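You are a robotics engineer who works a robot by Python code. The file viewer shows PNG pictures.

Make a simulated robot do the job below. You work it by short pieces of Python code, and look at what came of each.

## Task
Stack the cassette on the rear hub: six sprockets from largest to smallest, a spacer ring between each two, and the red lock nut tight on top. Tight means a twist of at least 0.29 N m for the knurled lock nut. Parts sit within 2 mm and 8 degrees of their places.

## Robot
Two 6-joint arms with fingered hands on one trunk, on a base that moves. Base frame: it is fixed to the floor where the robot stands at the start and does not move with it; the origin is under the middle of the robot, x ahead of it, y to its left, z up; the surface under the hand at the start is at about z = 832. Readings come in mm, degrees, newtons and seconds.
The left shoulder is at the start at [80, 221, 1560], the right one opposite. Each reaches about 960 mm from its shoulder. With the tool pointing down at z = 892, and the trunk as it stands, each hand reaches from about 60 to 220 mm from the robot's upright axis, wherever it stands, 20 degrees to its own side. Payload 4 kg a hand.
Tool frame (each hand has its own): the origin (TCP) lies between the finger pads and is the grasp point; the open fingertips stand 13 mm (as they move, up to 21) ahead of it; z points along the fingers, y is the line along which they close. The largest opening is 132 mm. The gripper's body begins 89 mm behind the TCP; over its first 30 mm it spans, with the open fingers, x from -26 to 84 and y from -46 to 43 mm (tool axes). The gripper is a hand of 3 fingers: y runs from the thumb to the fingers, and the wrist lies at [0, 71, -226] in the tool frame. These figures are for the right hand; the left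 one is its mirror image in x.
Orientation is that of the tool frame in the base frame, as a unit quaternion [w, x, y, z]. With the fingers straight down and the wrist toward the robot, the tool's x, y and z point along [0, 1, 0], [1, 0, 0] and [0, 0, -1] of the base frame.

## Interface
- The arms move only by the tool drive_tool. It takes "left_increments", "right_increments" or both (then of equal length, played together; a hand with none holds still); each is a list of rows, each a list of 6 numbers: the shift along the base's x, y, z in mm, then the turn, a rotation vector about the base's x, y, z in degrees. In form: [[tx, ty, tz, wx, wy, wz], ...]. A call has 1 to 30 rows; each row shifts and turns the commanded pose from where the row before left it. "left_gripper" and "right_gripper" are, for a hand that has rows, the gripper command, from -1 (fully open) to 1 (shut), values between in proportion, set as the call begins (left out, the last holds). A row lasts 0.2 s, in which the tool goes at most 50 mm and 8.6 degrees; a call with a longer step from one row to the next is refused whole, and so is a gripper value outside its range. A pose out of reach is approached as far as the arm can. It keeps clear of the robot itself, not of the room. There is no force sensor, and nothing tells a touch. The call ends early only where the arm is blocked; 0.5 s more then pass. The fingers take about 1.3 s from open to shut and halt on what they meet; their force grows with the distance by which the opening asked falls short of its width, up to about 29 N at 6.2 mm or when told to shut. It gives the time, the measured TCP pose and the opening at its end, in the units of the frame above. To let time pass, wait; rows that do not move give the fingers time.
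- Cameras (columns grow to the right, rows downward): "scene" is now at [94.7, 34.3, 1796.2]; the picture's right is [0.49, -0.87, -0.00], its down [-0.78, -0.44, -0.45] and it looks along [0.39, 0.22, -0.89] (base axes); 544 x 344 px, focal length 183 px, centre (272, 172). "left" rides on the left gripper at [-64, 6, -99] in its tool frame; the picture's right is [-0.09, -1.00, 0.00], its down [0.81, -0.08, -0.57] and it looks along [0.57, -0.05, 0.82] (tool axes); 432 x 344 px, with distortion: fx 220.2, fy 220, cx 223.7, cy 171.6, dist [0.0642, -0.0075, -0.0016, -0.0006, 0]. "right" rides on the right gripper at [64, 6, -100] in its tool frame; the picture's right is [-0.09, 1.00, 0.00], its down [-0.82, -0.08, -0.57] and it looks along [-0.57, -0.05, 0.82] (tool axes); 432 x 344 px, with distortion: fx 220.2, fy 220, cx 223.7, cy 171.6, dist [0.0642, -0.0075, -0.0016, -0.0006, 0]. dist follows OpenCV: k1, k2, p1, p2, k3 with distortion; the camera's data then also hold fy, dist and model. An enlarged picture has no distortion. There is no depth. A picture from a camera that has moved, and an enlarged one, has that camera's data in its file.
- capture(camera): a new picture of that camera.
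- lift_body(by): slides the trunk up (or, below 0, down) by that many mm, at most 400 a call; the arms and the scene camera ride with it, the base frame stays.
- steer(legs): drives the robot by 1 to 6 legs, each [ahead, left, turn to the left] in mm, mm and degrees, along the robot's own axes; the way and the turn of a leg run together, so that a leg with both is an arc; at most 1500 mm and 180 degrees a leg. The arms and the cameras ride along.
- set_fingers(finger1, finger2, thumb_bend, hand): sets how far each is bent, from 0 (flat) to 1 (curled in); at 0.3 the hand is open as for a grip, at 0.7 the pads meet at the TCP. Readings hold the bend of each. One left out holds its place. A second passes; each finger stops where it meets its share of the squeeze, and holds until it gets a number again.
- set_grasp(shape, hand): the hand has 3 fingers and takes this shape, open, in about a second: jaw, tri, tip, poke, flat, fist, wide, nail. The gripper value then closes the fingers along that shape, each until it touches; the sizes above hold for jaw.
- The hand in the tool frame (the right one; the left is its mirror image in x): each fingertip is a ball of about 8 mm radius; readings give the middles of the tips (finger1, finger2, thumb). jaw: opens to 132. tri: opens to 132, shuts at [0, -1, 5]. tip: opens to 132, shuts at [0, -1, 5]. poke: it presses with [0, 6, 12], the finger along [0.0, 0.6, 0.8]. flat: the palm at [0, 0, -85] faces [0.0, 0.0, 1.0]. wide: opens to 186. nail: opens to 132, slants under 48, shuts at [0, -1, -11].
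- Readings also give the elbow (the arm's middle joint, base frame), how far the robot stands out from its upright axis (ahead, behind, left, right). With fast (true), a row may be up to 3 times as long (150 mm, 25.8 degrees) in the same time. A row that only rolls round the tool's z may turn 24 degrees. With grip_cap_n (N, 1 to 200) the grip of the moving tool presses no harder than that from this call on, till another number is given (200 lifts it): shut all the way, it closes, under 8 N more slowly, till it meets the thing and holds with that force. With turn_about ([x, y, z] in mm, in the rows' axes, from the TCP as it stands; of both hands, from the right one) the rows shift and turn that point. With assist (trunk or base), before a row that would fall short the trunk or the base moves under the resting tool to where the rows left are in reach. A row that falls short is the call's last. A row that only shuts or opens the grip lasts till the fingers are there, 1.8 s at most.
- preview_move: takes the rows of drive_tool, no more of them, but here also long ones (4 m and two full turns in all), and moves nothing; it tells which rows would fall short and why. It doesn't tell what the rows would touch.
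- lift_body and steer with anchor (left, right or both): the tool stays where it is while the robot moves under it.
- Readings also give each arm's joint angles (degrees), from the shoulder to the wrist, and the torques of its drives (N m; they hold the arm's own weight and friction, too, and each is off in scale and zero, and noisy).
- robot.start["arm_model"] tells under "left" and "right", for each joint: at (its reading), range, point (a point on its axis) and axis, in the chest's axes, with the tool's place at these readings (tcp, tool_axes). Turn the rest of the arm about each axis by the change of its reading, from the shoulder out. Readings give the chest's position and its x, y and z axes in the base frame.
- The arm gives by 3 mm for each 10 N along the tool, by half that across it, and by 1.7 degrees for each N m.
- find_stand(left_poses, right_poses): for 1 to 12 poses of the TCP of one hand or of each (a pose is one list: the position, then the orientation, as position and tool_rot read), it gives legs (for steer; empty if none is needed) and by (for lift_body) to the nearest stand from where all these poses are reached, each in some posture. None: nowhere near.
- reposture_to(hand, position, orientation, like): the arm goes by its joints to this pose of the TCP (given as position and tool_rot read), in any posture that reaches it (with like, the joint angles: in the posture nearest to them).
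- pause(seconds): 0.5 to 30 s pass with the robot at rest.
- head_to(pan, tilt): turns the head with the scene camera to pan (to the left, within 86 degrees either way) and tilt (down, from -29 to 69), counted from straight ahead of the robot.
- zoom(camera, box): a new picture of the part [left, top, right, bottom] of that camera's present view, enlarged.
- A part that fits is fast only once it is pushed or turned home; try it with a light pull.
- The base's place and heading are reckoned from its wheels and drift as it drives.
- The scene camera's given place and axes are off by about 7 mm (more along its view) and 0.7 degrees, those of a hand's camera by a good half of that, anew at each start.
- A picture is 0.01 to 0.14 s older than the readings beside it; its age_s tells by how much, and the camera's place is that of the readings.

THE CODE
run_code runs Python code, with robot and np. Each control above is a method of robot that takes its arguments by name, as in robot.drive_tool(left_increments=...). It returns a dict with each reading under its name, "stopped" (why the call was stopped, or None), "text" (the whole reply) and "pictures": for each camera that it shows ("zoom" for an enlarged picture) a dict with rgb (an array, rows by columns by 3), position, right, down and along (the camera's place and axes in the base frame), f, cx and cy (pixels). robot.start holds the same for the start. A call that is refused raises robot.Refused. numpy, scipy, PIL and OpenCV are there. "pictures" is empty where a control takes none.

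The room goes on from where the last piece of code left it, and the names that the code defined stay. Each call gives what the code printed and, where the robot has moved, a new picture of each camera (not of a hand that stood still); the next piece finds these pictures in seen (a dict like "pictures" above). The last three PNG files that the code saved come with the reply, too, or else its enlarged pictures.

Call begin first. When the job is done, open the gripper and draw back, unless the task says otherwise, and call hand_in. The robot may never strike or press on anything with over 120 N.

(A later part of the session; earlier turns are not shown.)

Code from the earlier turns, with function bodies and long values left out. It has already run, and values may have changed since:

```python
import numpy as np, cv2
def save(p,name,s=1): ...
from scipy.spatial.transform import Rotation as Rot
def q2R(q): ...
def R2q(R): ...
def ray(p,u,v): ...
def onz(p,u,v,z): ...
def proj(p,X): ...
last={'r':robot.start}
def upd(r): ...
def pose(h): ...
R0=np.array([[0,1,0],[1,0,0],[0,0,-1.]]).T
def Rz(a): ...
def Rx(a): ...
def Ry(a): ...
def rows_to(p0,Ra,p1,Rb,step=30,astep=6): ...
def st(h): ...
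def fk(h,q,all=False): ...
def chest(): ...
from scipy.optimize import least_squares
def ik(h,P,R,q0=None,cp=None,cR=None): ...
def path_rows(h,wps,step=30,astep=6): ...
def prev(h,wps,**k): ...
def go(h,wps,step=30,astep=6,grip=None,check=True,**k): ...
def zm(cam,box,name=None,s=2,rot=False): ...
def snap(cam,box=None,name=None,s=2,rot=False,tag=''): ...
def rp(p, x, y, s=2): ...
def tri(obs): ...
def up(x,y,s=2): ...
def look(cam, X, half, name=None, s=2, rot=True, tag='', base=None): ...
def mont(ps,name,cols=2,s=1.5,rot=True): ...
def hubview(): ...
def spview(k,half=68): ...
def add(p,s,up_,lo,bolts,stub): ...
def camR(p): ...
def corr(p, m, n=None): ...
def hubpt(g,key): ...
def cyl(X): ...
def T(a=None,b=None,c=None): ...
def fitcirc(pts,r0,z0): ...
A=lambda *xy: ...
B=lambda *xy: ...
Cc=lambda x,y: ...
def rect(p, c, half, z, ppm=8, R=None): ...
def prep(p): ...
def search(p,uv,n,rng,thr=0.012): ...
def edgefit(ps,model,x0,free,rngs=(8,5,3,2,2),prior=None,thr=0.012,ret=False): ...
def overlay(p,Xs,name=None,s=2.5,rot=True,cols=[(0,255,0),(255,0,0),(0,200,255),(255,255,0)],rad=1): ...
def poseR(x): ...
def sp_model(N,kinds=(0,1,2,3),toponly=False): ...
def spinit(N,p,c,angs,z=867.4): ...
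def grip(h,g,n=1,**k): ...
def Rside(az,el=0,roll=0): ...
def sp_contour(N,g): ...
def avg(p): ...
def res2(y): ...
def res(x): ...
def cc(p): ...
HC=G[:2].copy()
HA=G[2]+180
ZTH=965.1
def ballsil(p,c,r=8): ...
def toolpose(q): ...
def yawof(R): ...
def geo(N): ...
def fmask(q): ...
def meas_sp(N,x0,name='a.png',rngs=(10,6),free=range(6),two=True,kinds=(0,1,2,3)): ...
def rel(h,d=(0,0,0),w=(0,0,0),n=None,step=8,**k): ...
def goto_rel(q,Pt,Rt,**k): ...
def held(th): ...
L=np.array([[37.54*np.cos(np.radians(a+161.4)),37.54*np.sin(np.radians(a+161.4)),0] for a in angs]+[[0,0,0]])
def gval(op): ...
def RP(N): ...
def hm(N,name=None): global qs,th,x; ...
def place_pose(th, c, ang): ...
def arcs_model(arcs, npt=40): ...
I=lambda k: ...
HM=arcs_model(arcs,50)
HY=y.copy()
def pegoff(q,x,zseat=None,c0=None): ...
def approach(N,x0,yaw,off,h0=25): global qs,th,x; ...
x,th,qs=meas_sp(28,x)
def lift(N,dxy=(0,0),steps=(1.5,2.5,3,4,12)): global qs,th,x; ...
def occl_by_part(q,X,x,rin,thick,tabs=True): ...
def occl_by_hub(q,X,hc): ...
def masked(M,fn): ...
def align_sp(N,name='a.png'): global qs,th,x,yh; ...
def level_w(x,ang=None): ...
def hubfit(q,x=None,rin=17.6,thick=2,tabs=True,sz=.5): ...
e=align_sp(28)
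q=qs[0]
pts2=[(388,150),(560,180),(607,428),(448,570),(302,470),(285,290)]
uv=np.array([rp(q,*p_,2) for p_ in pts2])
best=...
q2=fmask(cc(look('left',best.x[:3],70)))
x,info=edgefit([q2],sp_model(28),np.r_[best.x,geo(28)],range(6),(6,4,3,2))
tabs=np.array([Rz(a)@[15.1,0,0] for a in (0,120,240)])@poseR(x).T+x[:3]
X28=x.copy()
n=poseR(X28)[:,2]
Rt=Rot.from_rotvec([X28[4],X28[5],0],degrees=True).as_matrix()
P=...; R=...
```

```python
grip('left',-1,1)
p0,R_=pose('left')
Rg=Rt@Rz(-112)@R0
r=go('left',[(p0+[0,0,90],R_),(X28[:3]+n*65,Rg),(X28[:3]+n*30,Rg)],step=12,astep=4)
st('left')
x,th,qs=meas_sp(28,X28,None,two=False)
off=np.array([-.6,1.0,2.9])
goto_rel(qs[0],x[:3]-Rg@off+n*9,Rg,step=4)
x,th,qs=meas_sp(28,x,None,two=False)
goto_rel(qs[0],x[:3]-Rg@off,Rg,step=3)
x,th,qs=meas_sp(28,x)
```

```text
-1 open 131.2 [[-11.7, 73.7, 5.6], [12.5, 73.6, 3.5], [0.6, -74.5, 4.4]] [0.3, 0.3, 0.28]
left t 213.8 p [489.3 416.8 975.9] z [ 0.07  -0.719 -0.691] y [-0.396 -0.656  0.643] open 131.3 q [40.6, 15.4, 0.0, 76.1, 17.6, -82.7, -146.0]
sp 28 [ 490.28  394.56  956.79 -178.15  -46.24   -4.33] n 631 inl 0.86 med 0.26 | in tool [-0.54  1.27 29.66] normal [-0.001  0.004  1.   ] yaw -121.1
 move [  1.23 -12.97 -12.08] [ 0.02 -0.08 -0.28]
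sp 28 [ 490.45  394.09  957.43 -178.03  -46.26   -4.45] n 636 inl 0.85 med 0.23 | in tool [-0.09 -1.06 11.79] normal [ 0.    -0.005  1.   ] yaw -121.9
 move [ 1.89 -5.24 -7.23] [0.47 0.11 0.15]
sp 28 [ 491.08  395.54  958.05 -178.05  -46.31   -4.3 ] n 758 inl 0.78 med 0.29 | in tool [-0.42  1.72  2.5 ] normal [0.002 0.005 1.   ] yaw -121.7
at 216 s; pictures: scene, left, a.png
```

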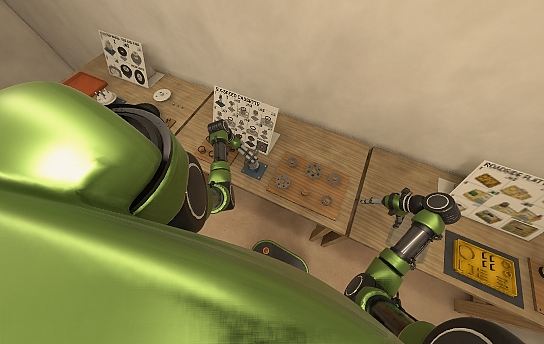

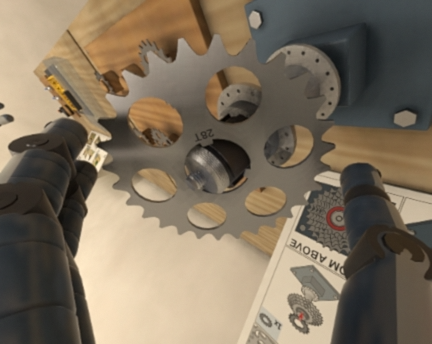

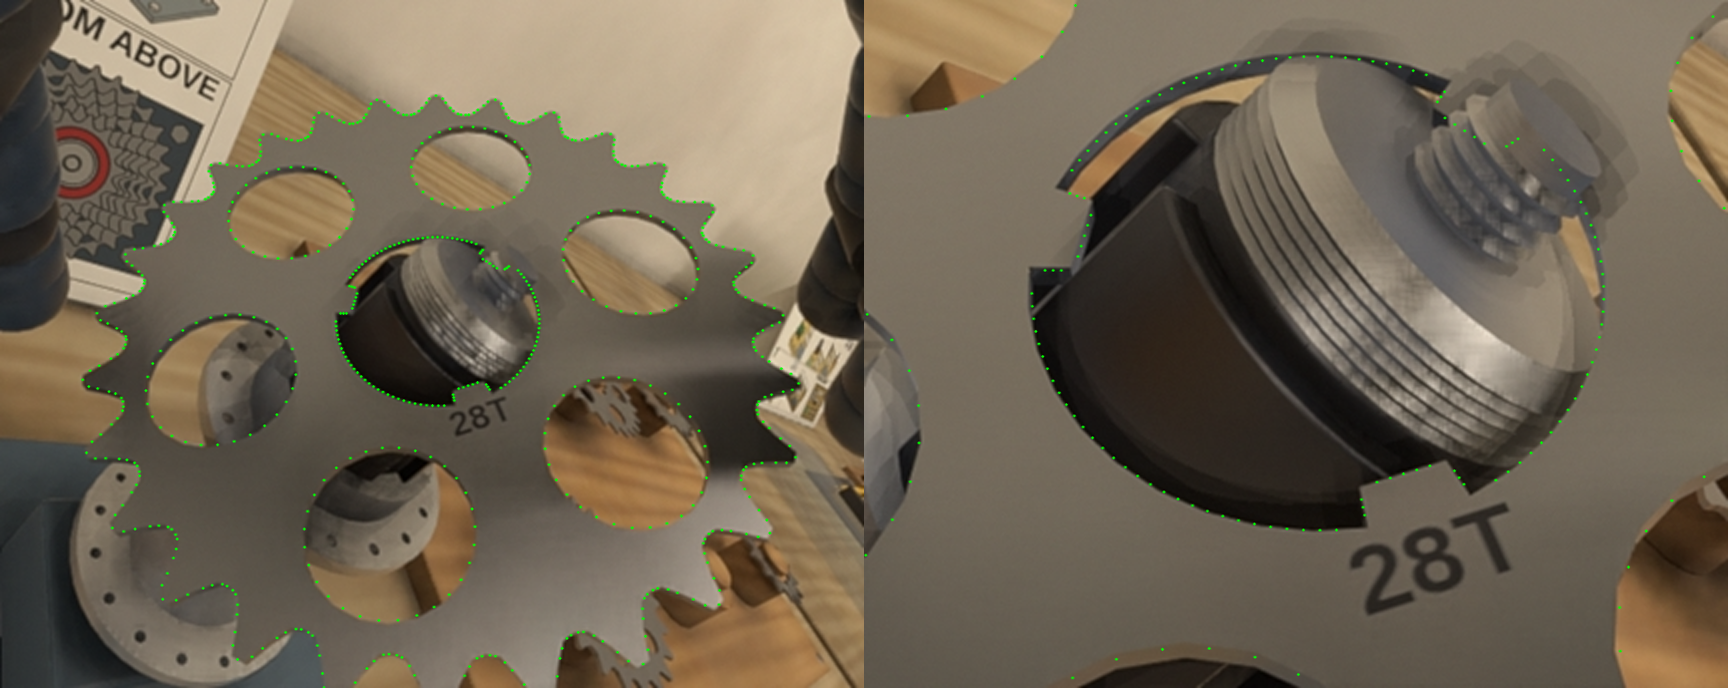

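```python
grip('left',gval(99),1,grip_cap_n=20)
x,th,qs=meas_sp(28,x,'a.png')
def hub_sd(X,hc=None):
    hc=HY[:3] if hc is None else hc
    d=X-hc; r=np.hypot(d[:,0],d[:,1]); z=d[:,2]; a=np.abs((np.degrees(np.arctan2(d[:,1],d[:,0]))-HA+60)%120-60)
    def box(*ds):
        D=np.stack(ds,1); return np.linalg.norm(np.maximum(D,0),axis=1)+np.minimum(D.max(1),0)
    stub=box(r-5,z-8.1); thr=np.maximum(box(r-14.67,z),(r-12.6+z)/1.414); spl=box(r-17,z+9.3,np.radians(15-a)*r)
    return np.minimum(np.minimum(stub,thr),spl)
def part_pts():
    a=np.arange(0,360,3.); ins=np.abs((a+60)%120-60)<10.4; P=[]
    for zz in (0,-1,-2):
        P.append(np.c_[17.63*np.cos(np.radians(a)),17.63*np.sin(np.radians(a)),0*a+zz])
        at=(np.array([-10.35,-5,0,5,10.35])[None]+np.array([0,120,240])[:,None]).ravel()
        for r in (15.1,16.3): P.append(np.c_[r*np.cos(np.radians(at)),r*np.sin(np.radians(at)),0*at+zz])
    for r in (19,21,23): P.append(np.c_[r*np.cos(np.radians(a)),r*np.sin(np.radians(a)),0*a-2])
    return np.vstack(P)
PP=part_pts()
def clear(x): return hub_sd(PP@poseR(x).T+x[:3])
print('now',np.sort(clear(x))[:8].round(2))
from scipy.optimize import minimize
cur=x[:6].copy(); PATH=[]
for k in range(8):
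    def f(v):
        y=cur.copy(); y[[0,1,2,4,5]]+=v*[1,1,1,3,3]; c=clear(y); return np.log(np.exp(-4*c).sum())/4+.02*(v**2).sum()-.1*v[2]
    s=minimize(f,np.zeros(5),bounds=[(-1.5,1.5),(-1.5,1.5),(0,2.5),(-2.5,2.5),(-1,1)])
    cur[[0,1,2,4,5]]+=s.x*[1,1,1,3,3]; PATH.append(cur.copy()); print(cur.round(1),clear(cur).min().round(2))
```

```text
-0.5 open 109.6 [[-12.4, 61.8, 5.9], [12.0, 61.3, 5.4], [0.1, -63.6, 4.4]] [0.37, 0.38, 0.37]
sp 28 [ 491.84  395.19  957.69 -179.47  -47.46   -1.55] n 714 inl 0.77 med 0.29 | in tool [0.07 0.82 1.42] normal [-0.03   0.042  0.999] yaw -121.7
now [-0.12 -0.11 -0.07 -0.07 -0.05 -0.05 -0.01  0.  ]
[ 492.2  395.   960.2 -179.5  -41.8   -0.7] 0.91
[ 491.9  395.4  962.7 -179.5  -34.3   -0.5] 1.32
[ 492.3  395.5  965.2 -179.5  -28.7    2.5] 2.23
[ 493.3  395.   967.7 -179.5  -25.3    5.5] 3.67
[ 494.8  394.7  970.2 -179.5  -20.8    8.4] 5.17
[ 496.3  396.2  972.7 -179.5  -26.7   10.3] 6.45
[ 497.8  397.7  975.2 -179.5  -26.6   13. ] 8.28
[ 499.3  399.2  977.7 -179.5  -26.6   16. ] 10.41
at 218 s; pictures: scene, left, a.png
```

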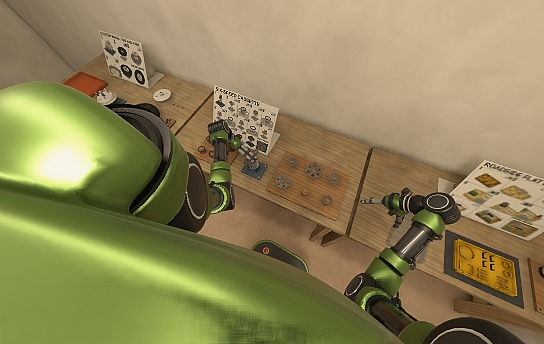

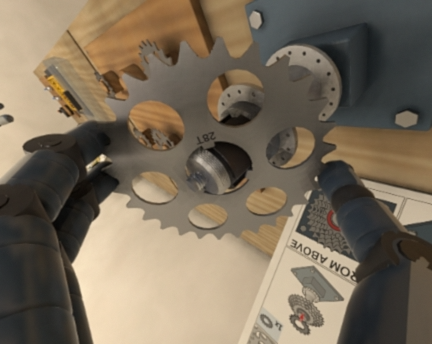

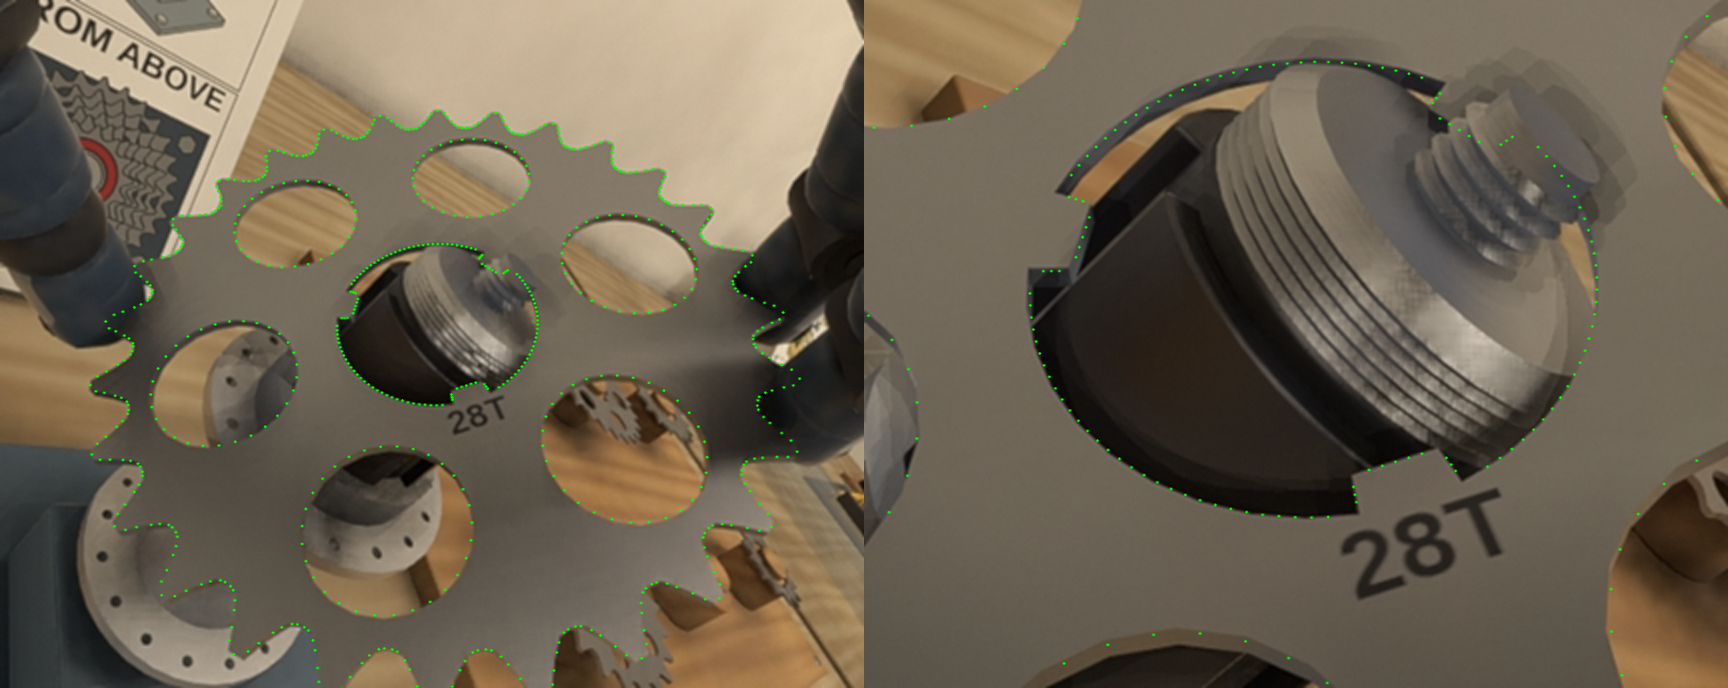

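```python
def move_part(x,y,step=1.,astep=1.5,**k):
    # move the held part from measured pose x to pose y
    P,R=toolpose(qs[0]); D=poseR(y)@poseR(x).T
    P1=np.array(y[:3])+D@(P-x[:3]); w=Rot.from_matrix(D).as_rotvec(degrees=True)
    nn=int(min(30,max(1,np.ceil(np.linalg.norm(P1-P)/step),np.ceil(np.linalg.norm(w)/astep))))
    return rel('left',P1-P,w,n=nn,**k)
def shift(th,th0): return np.linalg.norm(th[0]-th0[0]),np.degrees(np.arccos(np.clip(th[1][:,2]@th0[1][:,2],-1,1)))
th0=th
for y in [PATH[0],PATH[1],np.r_[492.3,395,965.5,-179.5,-27,0],np.r_[492.5,394,969,-179.5,-18,0]]:
    move_part(x,y); hm(28); sh=shift(th,th0); print('   shift',np.round(sh,2),'clear',clear(x).min().round(2))
    if sh[0]>1 or sh[1]>2.5: break
hm(28,'a.png')
```

```text
sp 28 [ 492.86  395.22  961.25 -178.36  -39.33   -1.27] n 381 inl 0.49 med 0.72 | in tool [-0.3   1.25  1.87] normal [-0.041  0.003  0.999] yaw -119.0
   open 97.4 [[-12.3, 55.9, 4.3], [12.1, 57.0, 5.1], [1.0, -58.9, 3.8]]
   shift [0.73 2.35] clear 0.22
sp 28 [ 491.71  394.2   961.6  -178.94  -34.45   -1.29] n 406 inl 0.43 med 0.80 | in tool [0.33 1.26 3.38] normal [-0.026 -0.003  1.   ] yaw -118.4
   open 97.2 [[-12.3, 55.9, 4.3], [12.1, 57.0, 5.1], [-0.2, -57.5, 3.3]]
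   shift [2.03 2.57] clear 0.66
sp 28 [ 493.2   392.93  960.82 -178.17  -33.43   -1.71] n 466 inl 0.44 med 0.83 | in tool [1.87 1.21 4.81] normal [-0.027 -0.022  0.999] yaw -118.4
   open 97.2 [[-12.3, 55.9, 4.3], [12.1, 57.0, 5.1], [-0.2, -57.5, 3.3]]
at 220 s; pictures: scene, left, a.png
```

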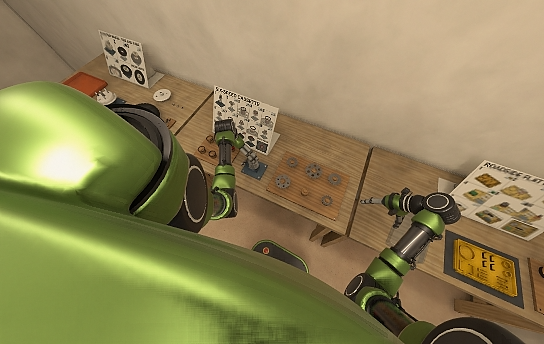

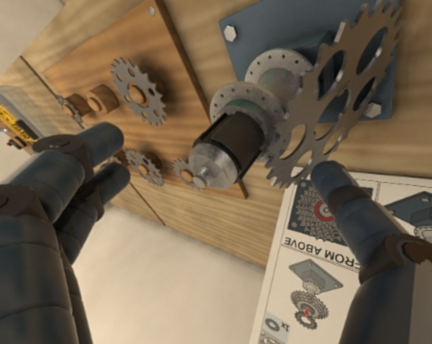

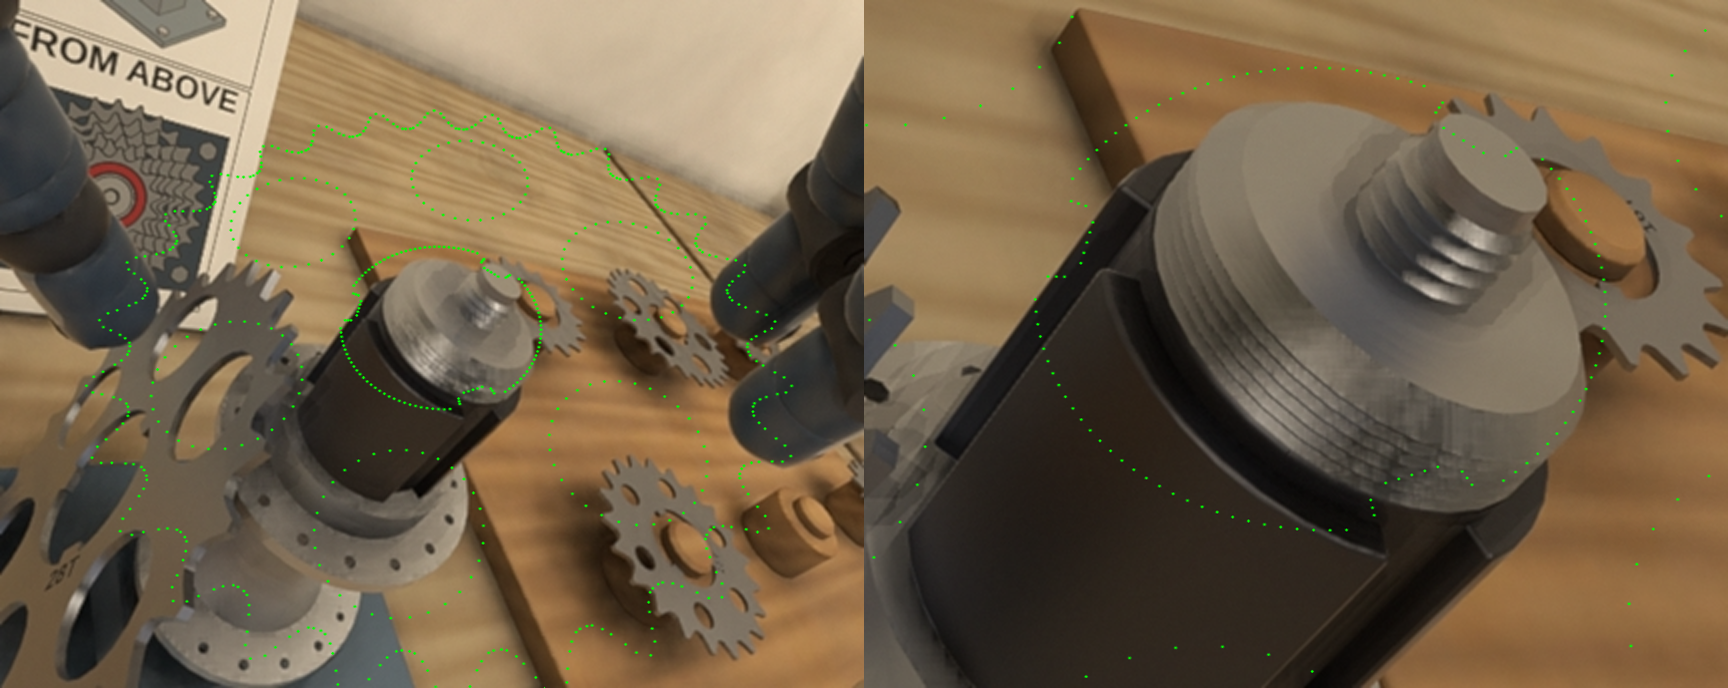

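```python
p=look('left',[492,425,890],75,'a.png',2.5); q=cc(p)
look('scene',[492,425,890],110,'b.png',2,False);
look('right',[492,425,890],110,'c.png',2,False);
```

```text
at 220 s; pictures: a.png, b.png, c.png
```

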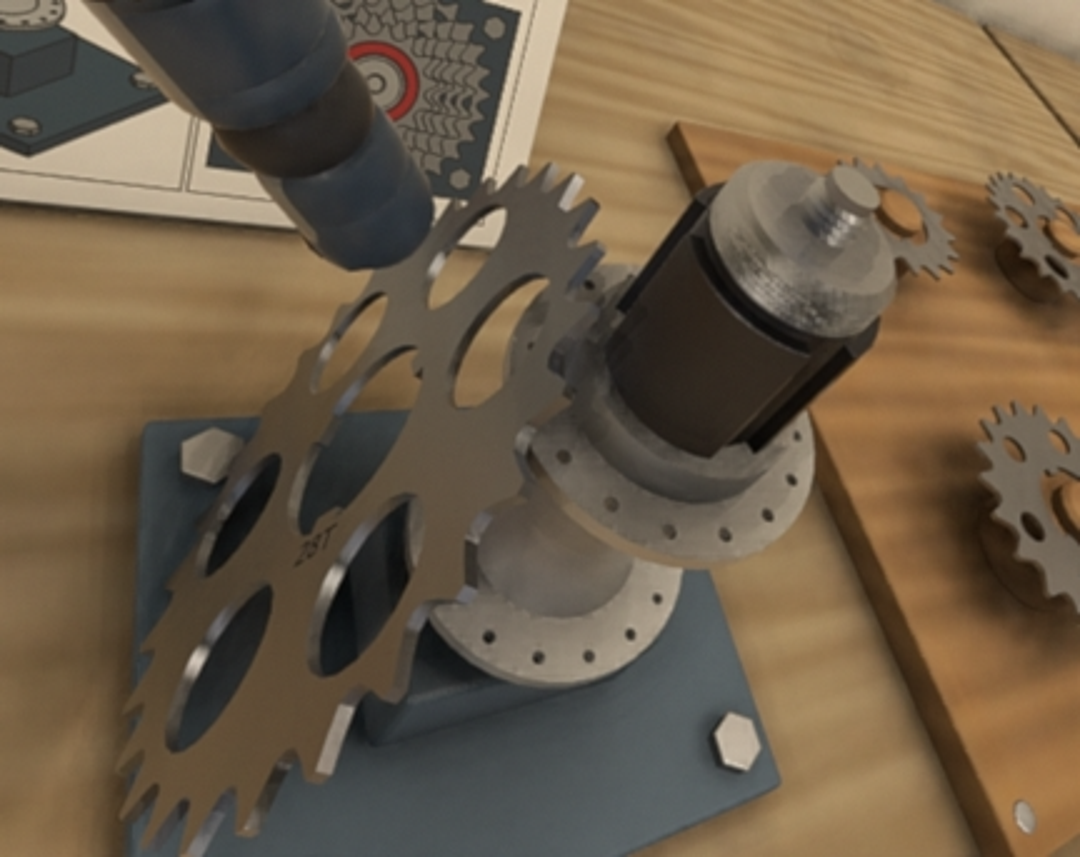

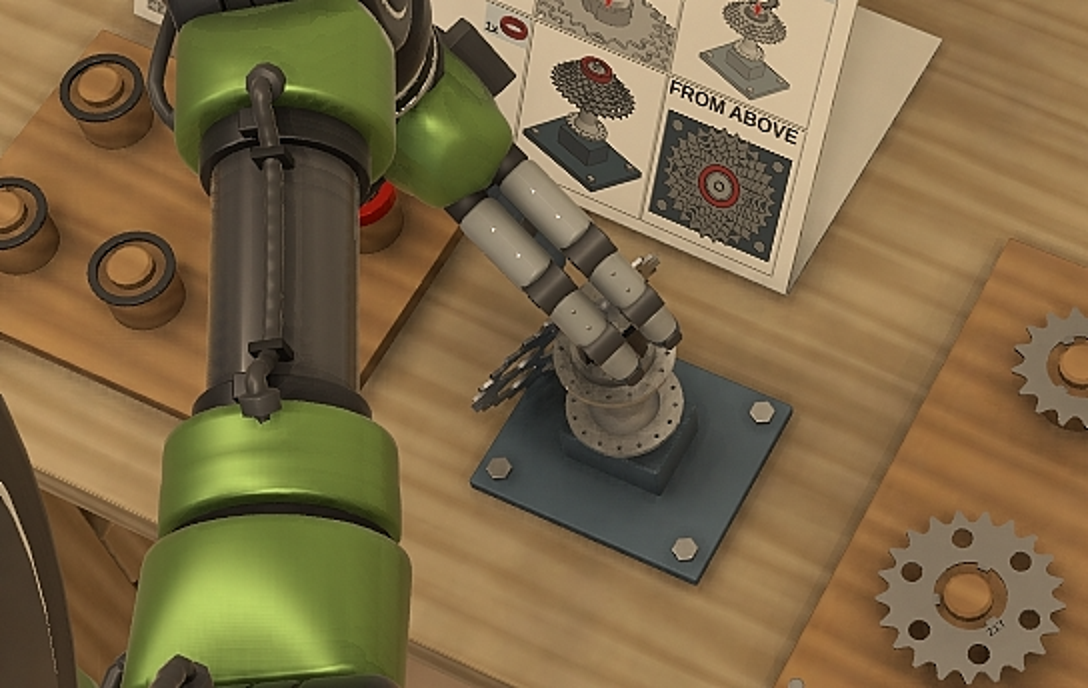

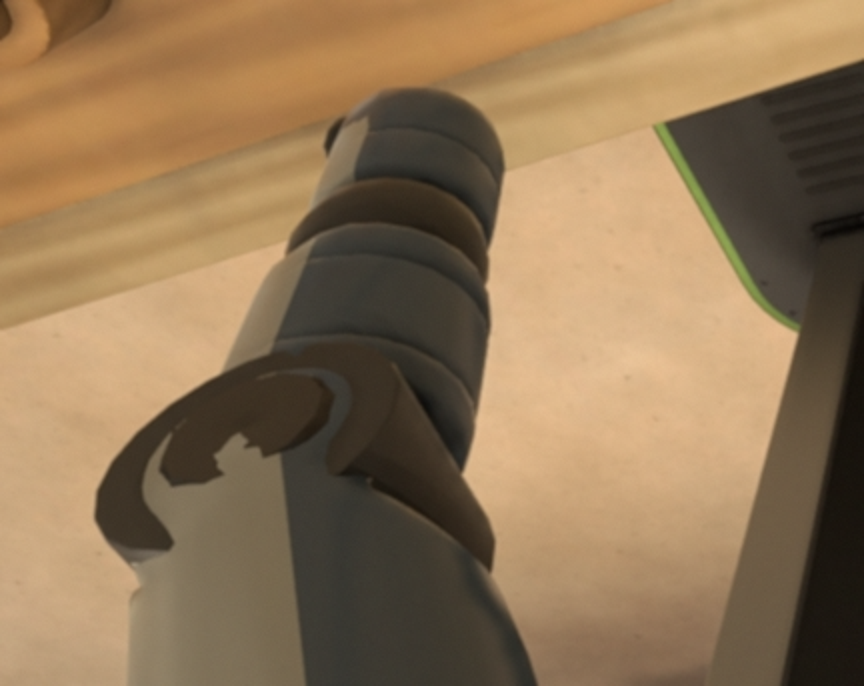

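```python
# holes, anticlockwise from the label: +30, +90, ...
pts2=[(362,584),(500,340),(466,258),(348,343),(238,514),(219,668),(357,440)]
L7=np.array([[37.54*np.cos(np.radians(a)),37.54*np.sin(np.radians(a)),0] for a in (30,90,150,210,270,330)]+[[0,0,0]])
uv=np.array([rp(q,*p_,2.5) for p_ in pts2])
best=None
for a0 in (-180,-120,-240):
    s=least_squares(lambda y:(proj(q,L7@poseR(y).T+y[:3])-uv).ravel(),[492,430,885,a0,-75,0]); print(s.x.round(1),np.abs(s.fun).max())
    if best is None or s.cost<best.cost: best=s
fmask(q)
x,info=edgefit([q],sp_model(28,toponly=True),np.r_[best.x,geo(28)],range(6),(5,4,3,2)); print(x[:6].round(2),info,poseR(x)[:,2])
overlay(q,[sp_model(28)(x,q,None)[0]],'a.png',2.5)
P,R=toolpose(q)
for t in last['r']['left_fingertips']:
    X=P+R@t; l=poseR(x).T@(X-x[:3]); print(X.round(1),np.hypot(*l[:2]).round(1),l.round(1))
a=np.radians(np.arange(0,360,15.)); rim=np.c_[56.7*np.cos(a),56.7*np.sin(a),0*a-1]@poseR(x).T+x[:3]; print(rim[rim[:,2].argmin()],rim[rim[:,2].argmax()])
X28=x.copy()
```

```text
[ 505.1  430.2  885.3 -198.5  -67.    22.7] 1.0352048518463448
[ 505.1  430.2  885.3 -198.5  -67.    22.7] 1.0352047605030066
[ 505.1  430.2  885.3 -198.5  -67.    22.7] 1.0352047973801746
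[ 506.43  430.    884.16 -198.17  -67.17   22.12] n 317 inl 0.93 med 0.19 [0.29528979 0.89652066 0.33023422]
[457.9 356.3 985.4] 125.8 [ 23.2 123.7 -47. ]
[479.7 347.4 991.9] 130.3 [ -0.3 130.3 -46.4]
[515.3 438.8 931.5] 41.4 [-5.6 41.  26.1]
[511.93799449 446.90393667 830.30720306] [500.33685866 411.29745915 937.34529164]
at 220 s; pictures: a.png
```

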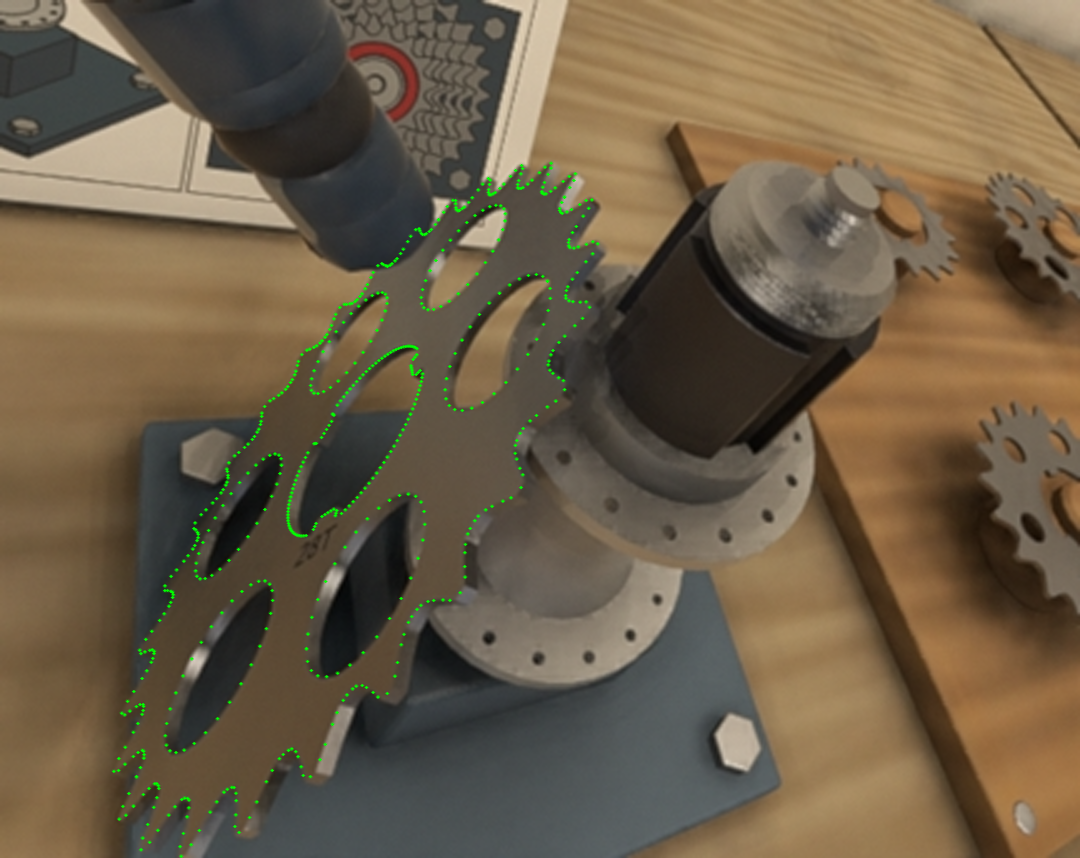

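```python
p0,R_=pose('left')
r=go('left',[(p0-R_[:,2]*75,R_)],step=8)
st('left')
n=poseR(X28)[:,2]; u=np.cross([0,0,1],n); u/=np.linalg.norm(u); v=np.cross(n,u); print(u,v)
def pinchpose(x,phi,r=46,back=0):
    R=poseR(x); d=R@Rz(phi)@[1,0,0]; nn=R[:,2]
    Rt_=np.array([np.cross(nn,-d),nn,-d]).T
    return x[:3]-nn*1+d*(r+4.5+back),Rt_
for phi in (0,15,30,45):
    P,R=pinchpose(X28,phi); q1,e1=ik('left',P,R,q0=[30,0,0,80,-60,-40,0]); P2,_=pinchpose(X28,phi,back=50); q2,e2=ik('left',P2,R,q0=q1)
    out=[]
    for z_ in (990,931):
        P3,R3=pinchpose(np.r_[HC,z_,HA,0,0],phi); out.append(ik('left',P3,R3,q0=[30,0,0,80,0,-40,0]))
    print(phi,P.round(),q1.round(),round(e1,1),q2.round(),round(e2,1),[(a.round(),round(b,1)) for a,b in out], 'cam',(P+R@[-64,6,-99]).round(),'wrist',(P+R@[0,71,-226]).round())
for azc in (245,260):
  for az,el in ((55,0),(55,-15),(70,-15),(70,0)):
    R=Rside(az,el); cam=np.r_[HC,960]+215*(Rz(azc)@Ry(-47)@[1,0,0]); P=cam-R@[64,6,-100]
    q1,e1=ik('right',P,R,q0=[-40,30,0,40,90,-50,-30]); print(azc,az,el,cam.round(),P.round(),q1.round(),round(e1,1))
```

```text
left t 222.4 p [ 488.8  439.9 1023.9] z [ 0.045 -0.575 -0.817] y [-0.407 -0.757  0.511] open 97.2 q [38.8, 14.3, 0.0, 88.5, 8.7, -87.6, -145.7]
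[-0.9498057   0.31284044  0.        ] [-0.10331062 -0.31365834  0.94389902]
0 [458. 445. 884.] [ 62.  26.   0.  12.  59. -91. -70.] 29.8 [ 70.  26.   0.  12.  53. -95. -72.] 28.0 [(array([ 47., -23.,   0.,  95.,  50., -44., -72.]), np.float64(0.0)), (array([ 47., -18.,   0.,  81.,  59., -38., -84.]), np.float64(0.0))] cam [359. 461. 946.] wrist [264. 579. 908.]
15 [458. 440. 896.] [ 60.  14.   0.  41.  56. -95. -48.] 0.0 [  68.    9.    0.   50.   53. -102.  -48.] 0.0 [(array([ 27., -27.,   0.,  98.,  18., -22., -22.]), np.float64(0.0)), (array([ 27., -23.,   0.,  84.,  30., -13., -35.]), np.float64(0.0))] cam [376. 443. 981.] wrist [266. 554. 975.]
30 [462. 435. 908.] [ 56.   3.   0.  68.  51. -94. -24.] 0.0 [  62.   -2.    0.   77.   49. -102.  -24.] 0.0 [(array([  4., -25.,   0.,  97., -43., -33.,  58.]), np.float64(0.0)), (array([  4., -21.,   0.,  83., -56., -27.,  73.]), np.float64(0.0))] cam [ 402.  424. 1009.] wrist [ 285.  524. 1038.]
45 [469. 429. 918.] [ 48.  -1.   0.  81.  42. -93.  -2.] 0.0 [  53.   -6.    0.   92.   41. -101.   -2.] 0.0 [(array([-10., -18.,   0.,  92., -52., -56.,  82.]), np.float64(0.0)), (array([-10., -14.,   0.,  78., -59., -50.,  93.]), np.float64(0.0))] cam [ 435.  406. 1028.] wrist [ 321.  492. 1092.]
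245 55 0 [ 431.  255. 1117.] [ 483.  341. 1053.] [-45.  22.   0.  44. 109. -54. -30.] 0.0
245 55 -15 [ 431.  255. 1117.] [ 472.  324. 1030.] [-45.  16.   0.  60.  87. -50.   0.] 0.0
245 70 -15 [ 431.  255. 1117.] [ 452.  333. 1030.] [-41.  22.   0.  51.  85. -67.  -4.] 0.0
245 70 0 [ 431.  255. 1117.] [ 459.  351. 1053.] [-42.  30.   0.  30. 101. -71. -31.] 0.0
260 55 0 [ 467.  244. 1117.] [ 520.  329. 1053.] [-41.  27.   0.  35. 109. -58. -33.] 0.0
260 55 -15 [ 467.  244. 1117.] [ 508.  313. 1030.] [-41.  20.   0.  54.  88. -54.  -2.] 0.0
260 70 -15 [ 467.  244. 1117.] [ 489.  321. 1030.] [-38.  27.   0.  43.  85. -70.  -8.] 0.0
260 70 0 [ 467.  244. 1117.] [ 496.  340. 1053.] [-39.  40.   0.  12. 102. -75. -39.] 3.9
at 222 s; pictures: scene, left
```

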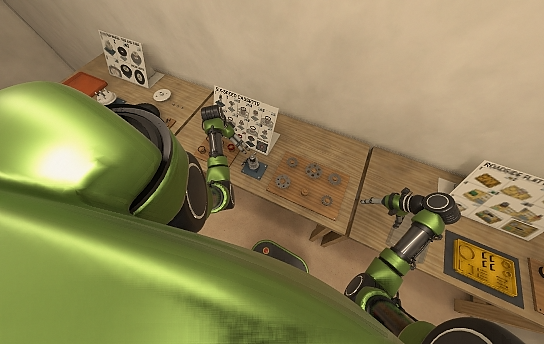

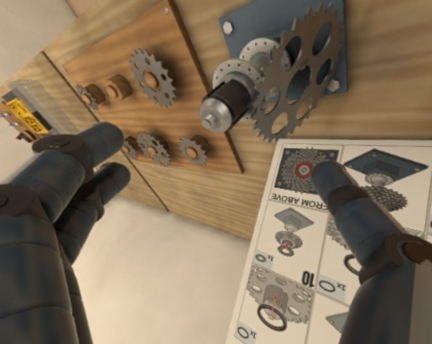

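```python
r=go('left',[([470,400,1060],Rx(-10)@Rz(-110)@R0),([480,200,1040],Rz(-105)@R0),([560,100,1030],Rz(-105)@R0)],step=25,astep=5)
r=upd(robot.lift_body(by=-90)); st('left'); st('right')
grip('left',gval(120),1)
approach(24,np.r_[634,66.3,862.3,-138.4,0,0],-100,[0,1.,3.4],30)
def tipz():
    t=np.array(last['r']['left_fingertips']); return t
for cap in (4,8,12,18,25):
    grip('left',gval(84),2,grip_cap_n=cap); upd(robot.pause(seconds=1))
    x,th,qs=meas_sp(24,x,None,two=False,rngs=(5,))
x,th,qs=meas_sp(24,x)
```

```text
left t 229.6 p [561.8  99.4 939.6] z [-0.002  0.002 -1.   ] y [-0.264 -0.965 -0.002] open 97.2 q [-22.3, 18.6, 0.0, 84.4, -41.3, -104.3, -93.2]
right t 229.6 p [ 479.7 -263.6  950. ] z [ 0.     0.004 -1.   ] y [-0.177 -0.984 -0.004] open 131.9 q [16.1, 4.0, 0.0, 105.3, 42.6, -108.2, 98.3]
-0.8181818181818181 open 118.8 [[-12.4, 68.4, 4.9], [11.9, 67.9, 4.9], [-0.5, -69.8, 4.4]] [0.34, 0.34, 0.34]
sp 24 [ 632.92   65.67  861.88 -138.34   -0.01   -0.24] n 596 inl 0.99 med 0.12 | in tool [-0.52  3.25 30.78] normal [ 0.005 -0.002  1.   ] yaw -100.1
 move [ -0.93  -2.18 -20.37] [ 0.1  -0.06  0.07]
sp 24 [ 632.99   66.32  861.66 -138.39   -0.06   -0.24] n 607 inl 0.99 med 0.13 | in tool [ 0.79  0.04 10.51] normal [ 0.002 -0.002  1.   ] yaw -100.1
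 move [ 0.96  0.77 -7.1 ] [0.17 0.09 0.11]
sp 24 [ 633.34   66.26  862.81 -138.48   -0.     -0.1 ] n 605 inl 0.99 med 0.13 | in tool [-0.64  0.9   2.16] normal [ 0.003 -0.002  1.   ] yaw -99.7
 move [-0.61  0.2   1.24] [ 0.08 -0.1  -0.31]
sp 24 [ 633.18   66.62  862.09 -138.43   -0.03   -0.14] n 607 inl 0.99 med 0.13 | in tool [-0.13  1.58  3.36] normal [0.003 0.011 1.   ] yaw -100.1
-0.2727272727272727 open 94.9 [[-11.6, 56.1, 6.6], [12.8, 54.5, 5.0], [0.0, -56.0, 3.2]] [0.41, 0.42, 0.42]
sp 24 [ 633.9    67.41  862.14 -138.34   -0.07   -0.15] n 581 inl 0.99 med 0.15 | in tool [0.31 0.31 3.31] normal [0.004 0.01  1.   ] yaw -100.0
-0.2727272727272727 open 94.1 [[-12.6, 56.2, 5.3], [12.8, 54.5, 5.0], [-1.0, -54.8, 3.4]] [0.41, 0.42, 0.42]
sp 24 [ 634.2    67.02  862.11 -138.37    0.03   -0.16] n 577 inl 0.99 med 0.14 | in tool [0.58 0.77 3.33] normal [0.004 0.009 1.   ] yaw -100.0
-0.2727272727272727 open 92.0 [[-11.7, 54.9, 4.7], [12.8, 54.5, 5.0], [0.2, -54.6, 3.3]] [0.41, 0.42, 0.43]
sp 24 [ 633.89   66.46  863.18 -138.37    0.22    0.34] n 576 inl 0.98 med 0.16 | in tool [0.88 1.1  3.32] normal [-0.004  0.007  1.   ] yaw -100.0
-0.2727272727272727 open 90.5 [[-11.7, 54.9, 4.7], [12.8, 54.5, 5.0], [0.2, -54.6, 3.3]] [0.42, 0.42, 0.44]
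sp 24 [ 634.22   66.48  863.51 -138.36    0.44    0.15] n 571 inl 0.98 med 0.16 | in tool [1.14 1.02 3.  ] normal [-0.002  0.002  1.   ] yaw -100.0
-0.2727272727272727 open 89.8 [[-11.7, 54.9, 4.7], [11.8, 54.9, 5.4], [0.2, -54.6, 3.3]] [0.42, 0.42, 0.44]
sp 24 [ 634.44   66.49  863.47 -138.37    0.41   -0.22] n 569 inl 0.98 med 0.15 | in tool [1.36 0.98 3.04] normal [0.005 0.002 1.   ] yaw -100.0
sp 24 [ 634.4    66.5   863.59 -138.36    0.42   -0.18] n 732 inl 0.92 med 0.20 | in tool [1.32 0.98 2.92] normal [0.004 0.002 1.   ] yaw -100.0
at 245 s; pictures: scene, right, left, a.png
```

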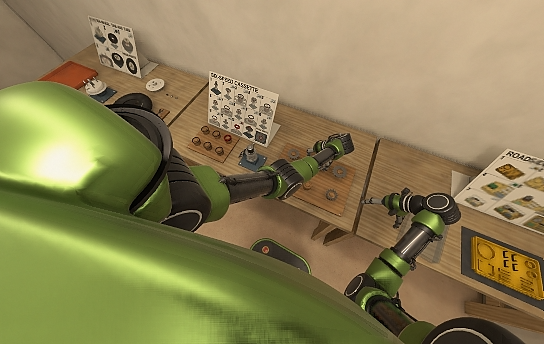

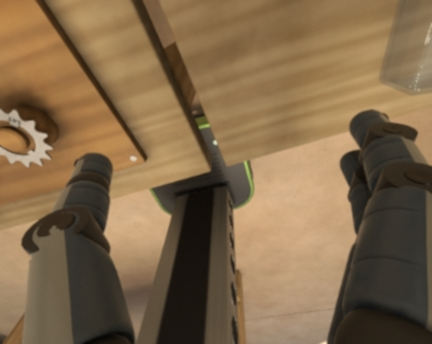

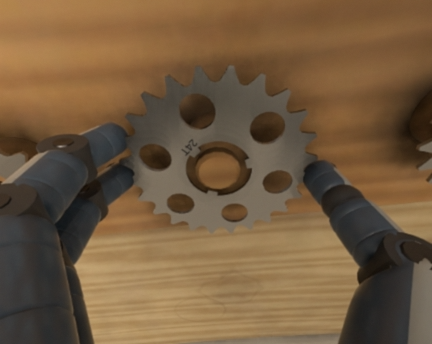

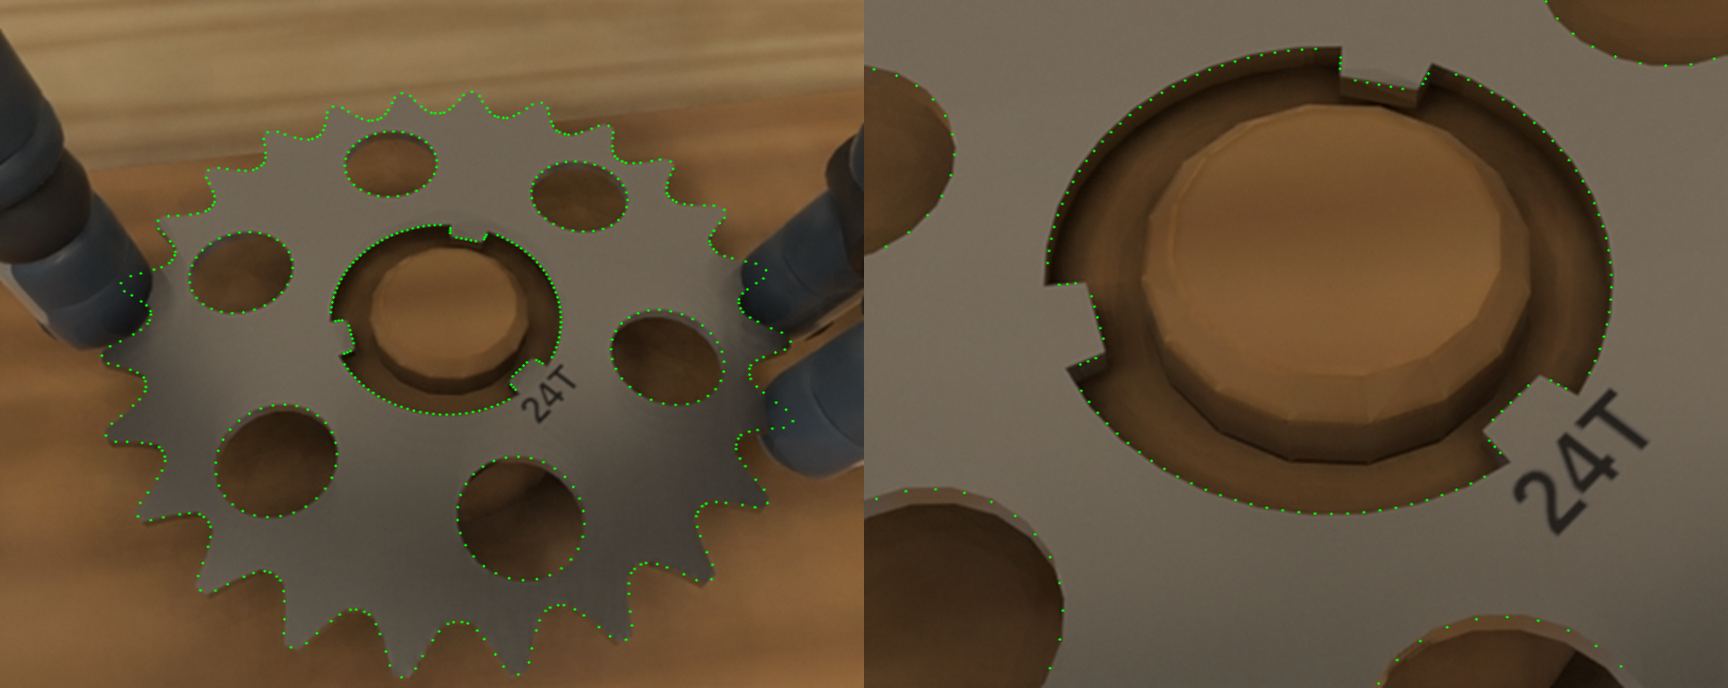

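```python
def quick(N,tag=''):
    global x,th,qs
    import io,contextlib
    with contextlib.redirect_stdout(io.StringIO()) as f: x,th,qs=meas_sp(N,held(th),None,rngs=(8,5),two=False)
    inl=float(f.getvalue().split('inl')[1].split()[0]); nn=-th[1][:,2]; Rp=RP(N)
    zf=th[0][2]-nn[1]*Rp; zt=th[0][2]+nn[1]*Rp
    print('%-10s z %.1f | finger side %.2f thumb side %.2f roll %.1f | xy %s open %.1f inl %.2f'%(tag,x[2],zf,zt,np.degrees(nn[0]),th[0][:2].round(2),last['r']['left_opening'],inl))
    return inl
def trial(N,zt,cap,press=(1,1,1,1)):
    global x,th,qs
    W=2*RP(N)-4
    grip('left',gval(W+14),1)
    import io,contextlib
    with contextlib.redirect_stdout(io.StringIO()):
        x,th,qs=meas_sp(N,held(th),None,two=False); y=pegoff(cc(look('left',x[:3],22)),x); Rg=Rz(yawof(pose('left')[1]))@R0
        goto_rel(qs[0],x[:3]-Rg@[.5,.8,zt]+[0,0,5],Rg,step=3); x,th,qs=meas_sp(N,x,None,two=False)
        goto_rel(qs[0],x[:3]-Rg@[.5,.8,zt],Rg,step=2); x,th,qs=meas_sp(N,x,None,two=False)
        grip('left',gval(W-6),2,grip_cap_n=cap)
    print('--- target',zt,'cap',cap); quick(N,'grip'); t0=th
    rel('left',[y[0]-x[0],y[1]-x[1],3],step=1); quick(N,'lift')
    for k in range(2):
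        upd(robot.drive_tool(left_increments=([[0,0,2.5,0,0,2],[0,0,-2.5,0,0,-2]])*8)); 
        if quick(N,'shake')<.85: return
    rel('left',[0,0,862.3-x[2]],step=1); quick(N,'seat')
    for dz in press:
        rel('left',[0,0,-dz],step=.5)
        if quick(N,'press')<.85 or shift(th,t0)[0]>1.2: break
    rel('left',[0,0,2],step=.5); quick(N,'relax')
trial(24,4.5,10)
trial(24,6.0,10)
```

```text
-0.625734533475196 open 109.3 [[-11.8, 61.5, 5.4], [12.3, 60.8, 5.2], [0.2, -63.6, 5.2]] [0.37, 0.38, 0.37]
--- target 4.5 cap 10
grip       z 862.1 | finger side 4.43 thumb side 4.45 roll 0.4 | xy [0.65 0.72] open 92.7 inl 0.98
lift       z 866.3 | finger side 4.40 thumb side 4.63 roll -0.8 | xy [1.03 1.02] open 87.2 inl 0.49
shake      z 865.7 | finger side 3.56 thumb side 4.79 roll -2.0 | xy [1.36 1.33] open 87.3 inl 0.47
-0.625734533475196 open 107.6 [[-12.4, 61.1, 5.2], [12.1, 60.7, 5.1], [-0.1, -61.9, 4.7]] [0.38, 0.38, 0.37]
--- target 6.0 cap 10
grip       z 858.9 | finger side 5.63 thumb side 9.43 roll -2.5 | xy [3.92 0.08] open 87.9 inl 0.44
lift       z 862.3 | finger side 6.33 thumb side 8.83 roll -2.7 | xy [ 5.48 -0.45] open 87.9 inl 0.50
shake      z 863.3 | finger side 6.27 thumb side 7.61 roll -4.7 | xy [ 6.43 -0.87] open 87.9 inl 0.54
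at 265 s; pictures: scene, left, 652_zoom.png, 655_zoom.png, 658_zoom.png
```

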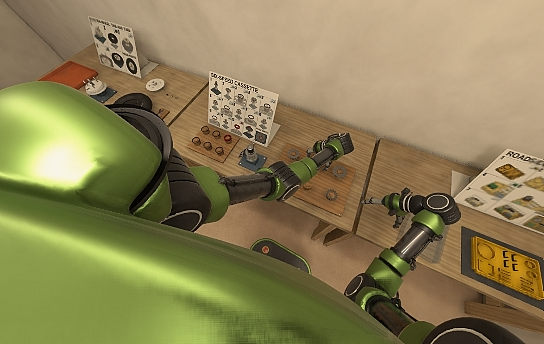

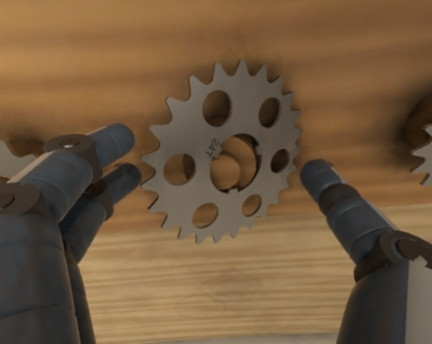

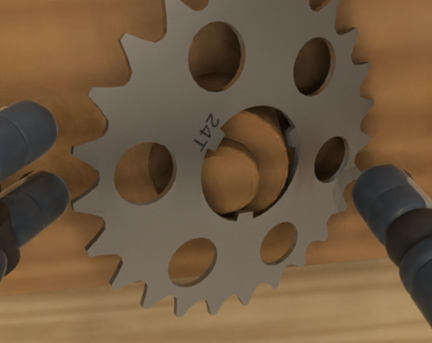

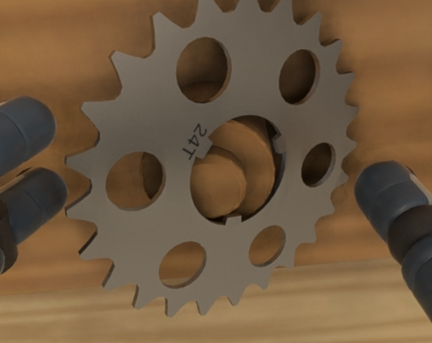

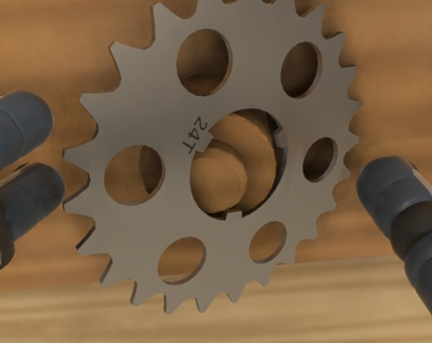

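```python
grip('left',gval(125),1)
rel('left',[0,0,35],step=8)
p=look('left',[634,75,858],56,'a.png',2.5); q=cc(p)
def globalfit(N,q,x0,tilts,dxy=(0,),dz=(0,)):
    res_=[]
    for t in tilts:
        for d in dxy:
            x=np.r_[x0[:4],t,geo(N)]; x[:3]+=d
            x,info=edgefit([q],sp_model(N),x,range(6),(14,10,6,3,2))
            res_.append((int(info.split()[1])*float(info.split()[3]),x,info))
    res_.sort(key=lambda a:-a[0]); return res_[0][1:]
```

```text
-0.893939393939394 open 127.5 [[-11.3, 71.0, 5.7], [11.9, 70.7, 6.2], [0.6, -72.3, 4.5]] [0.32, 0.32, 0.31]
at 267 s; pictures: scene, left, a.png
```

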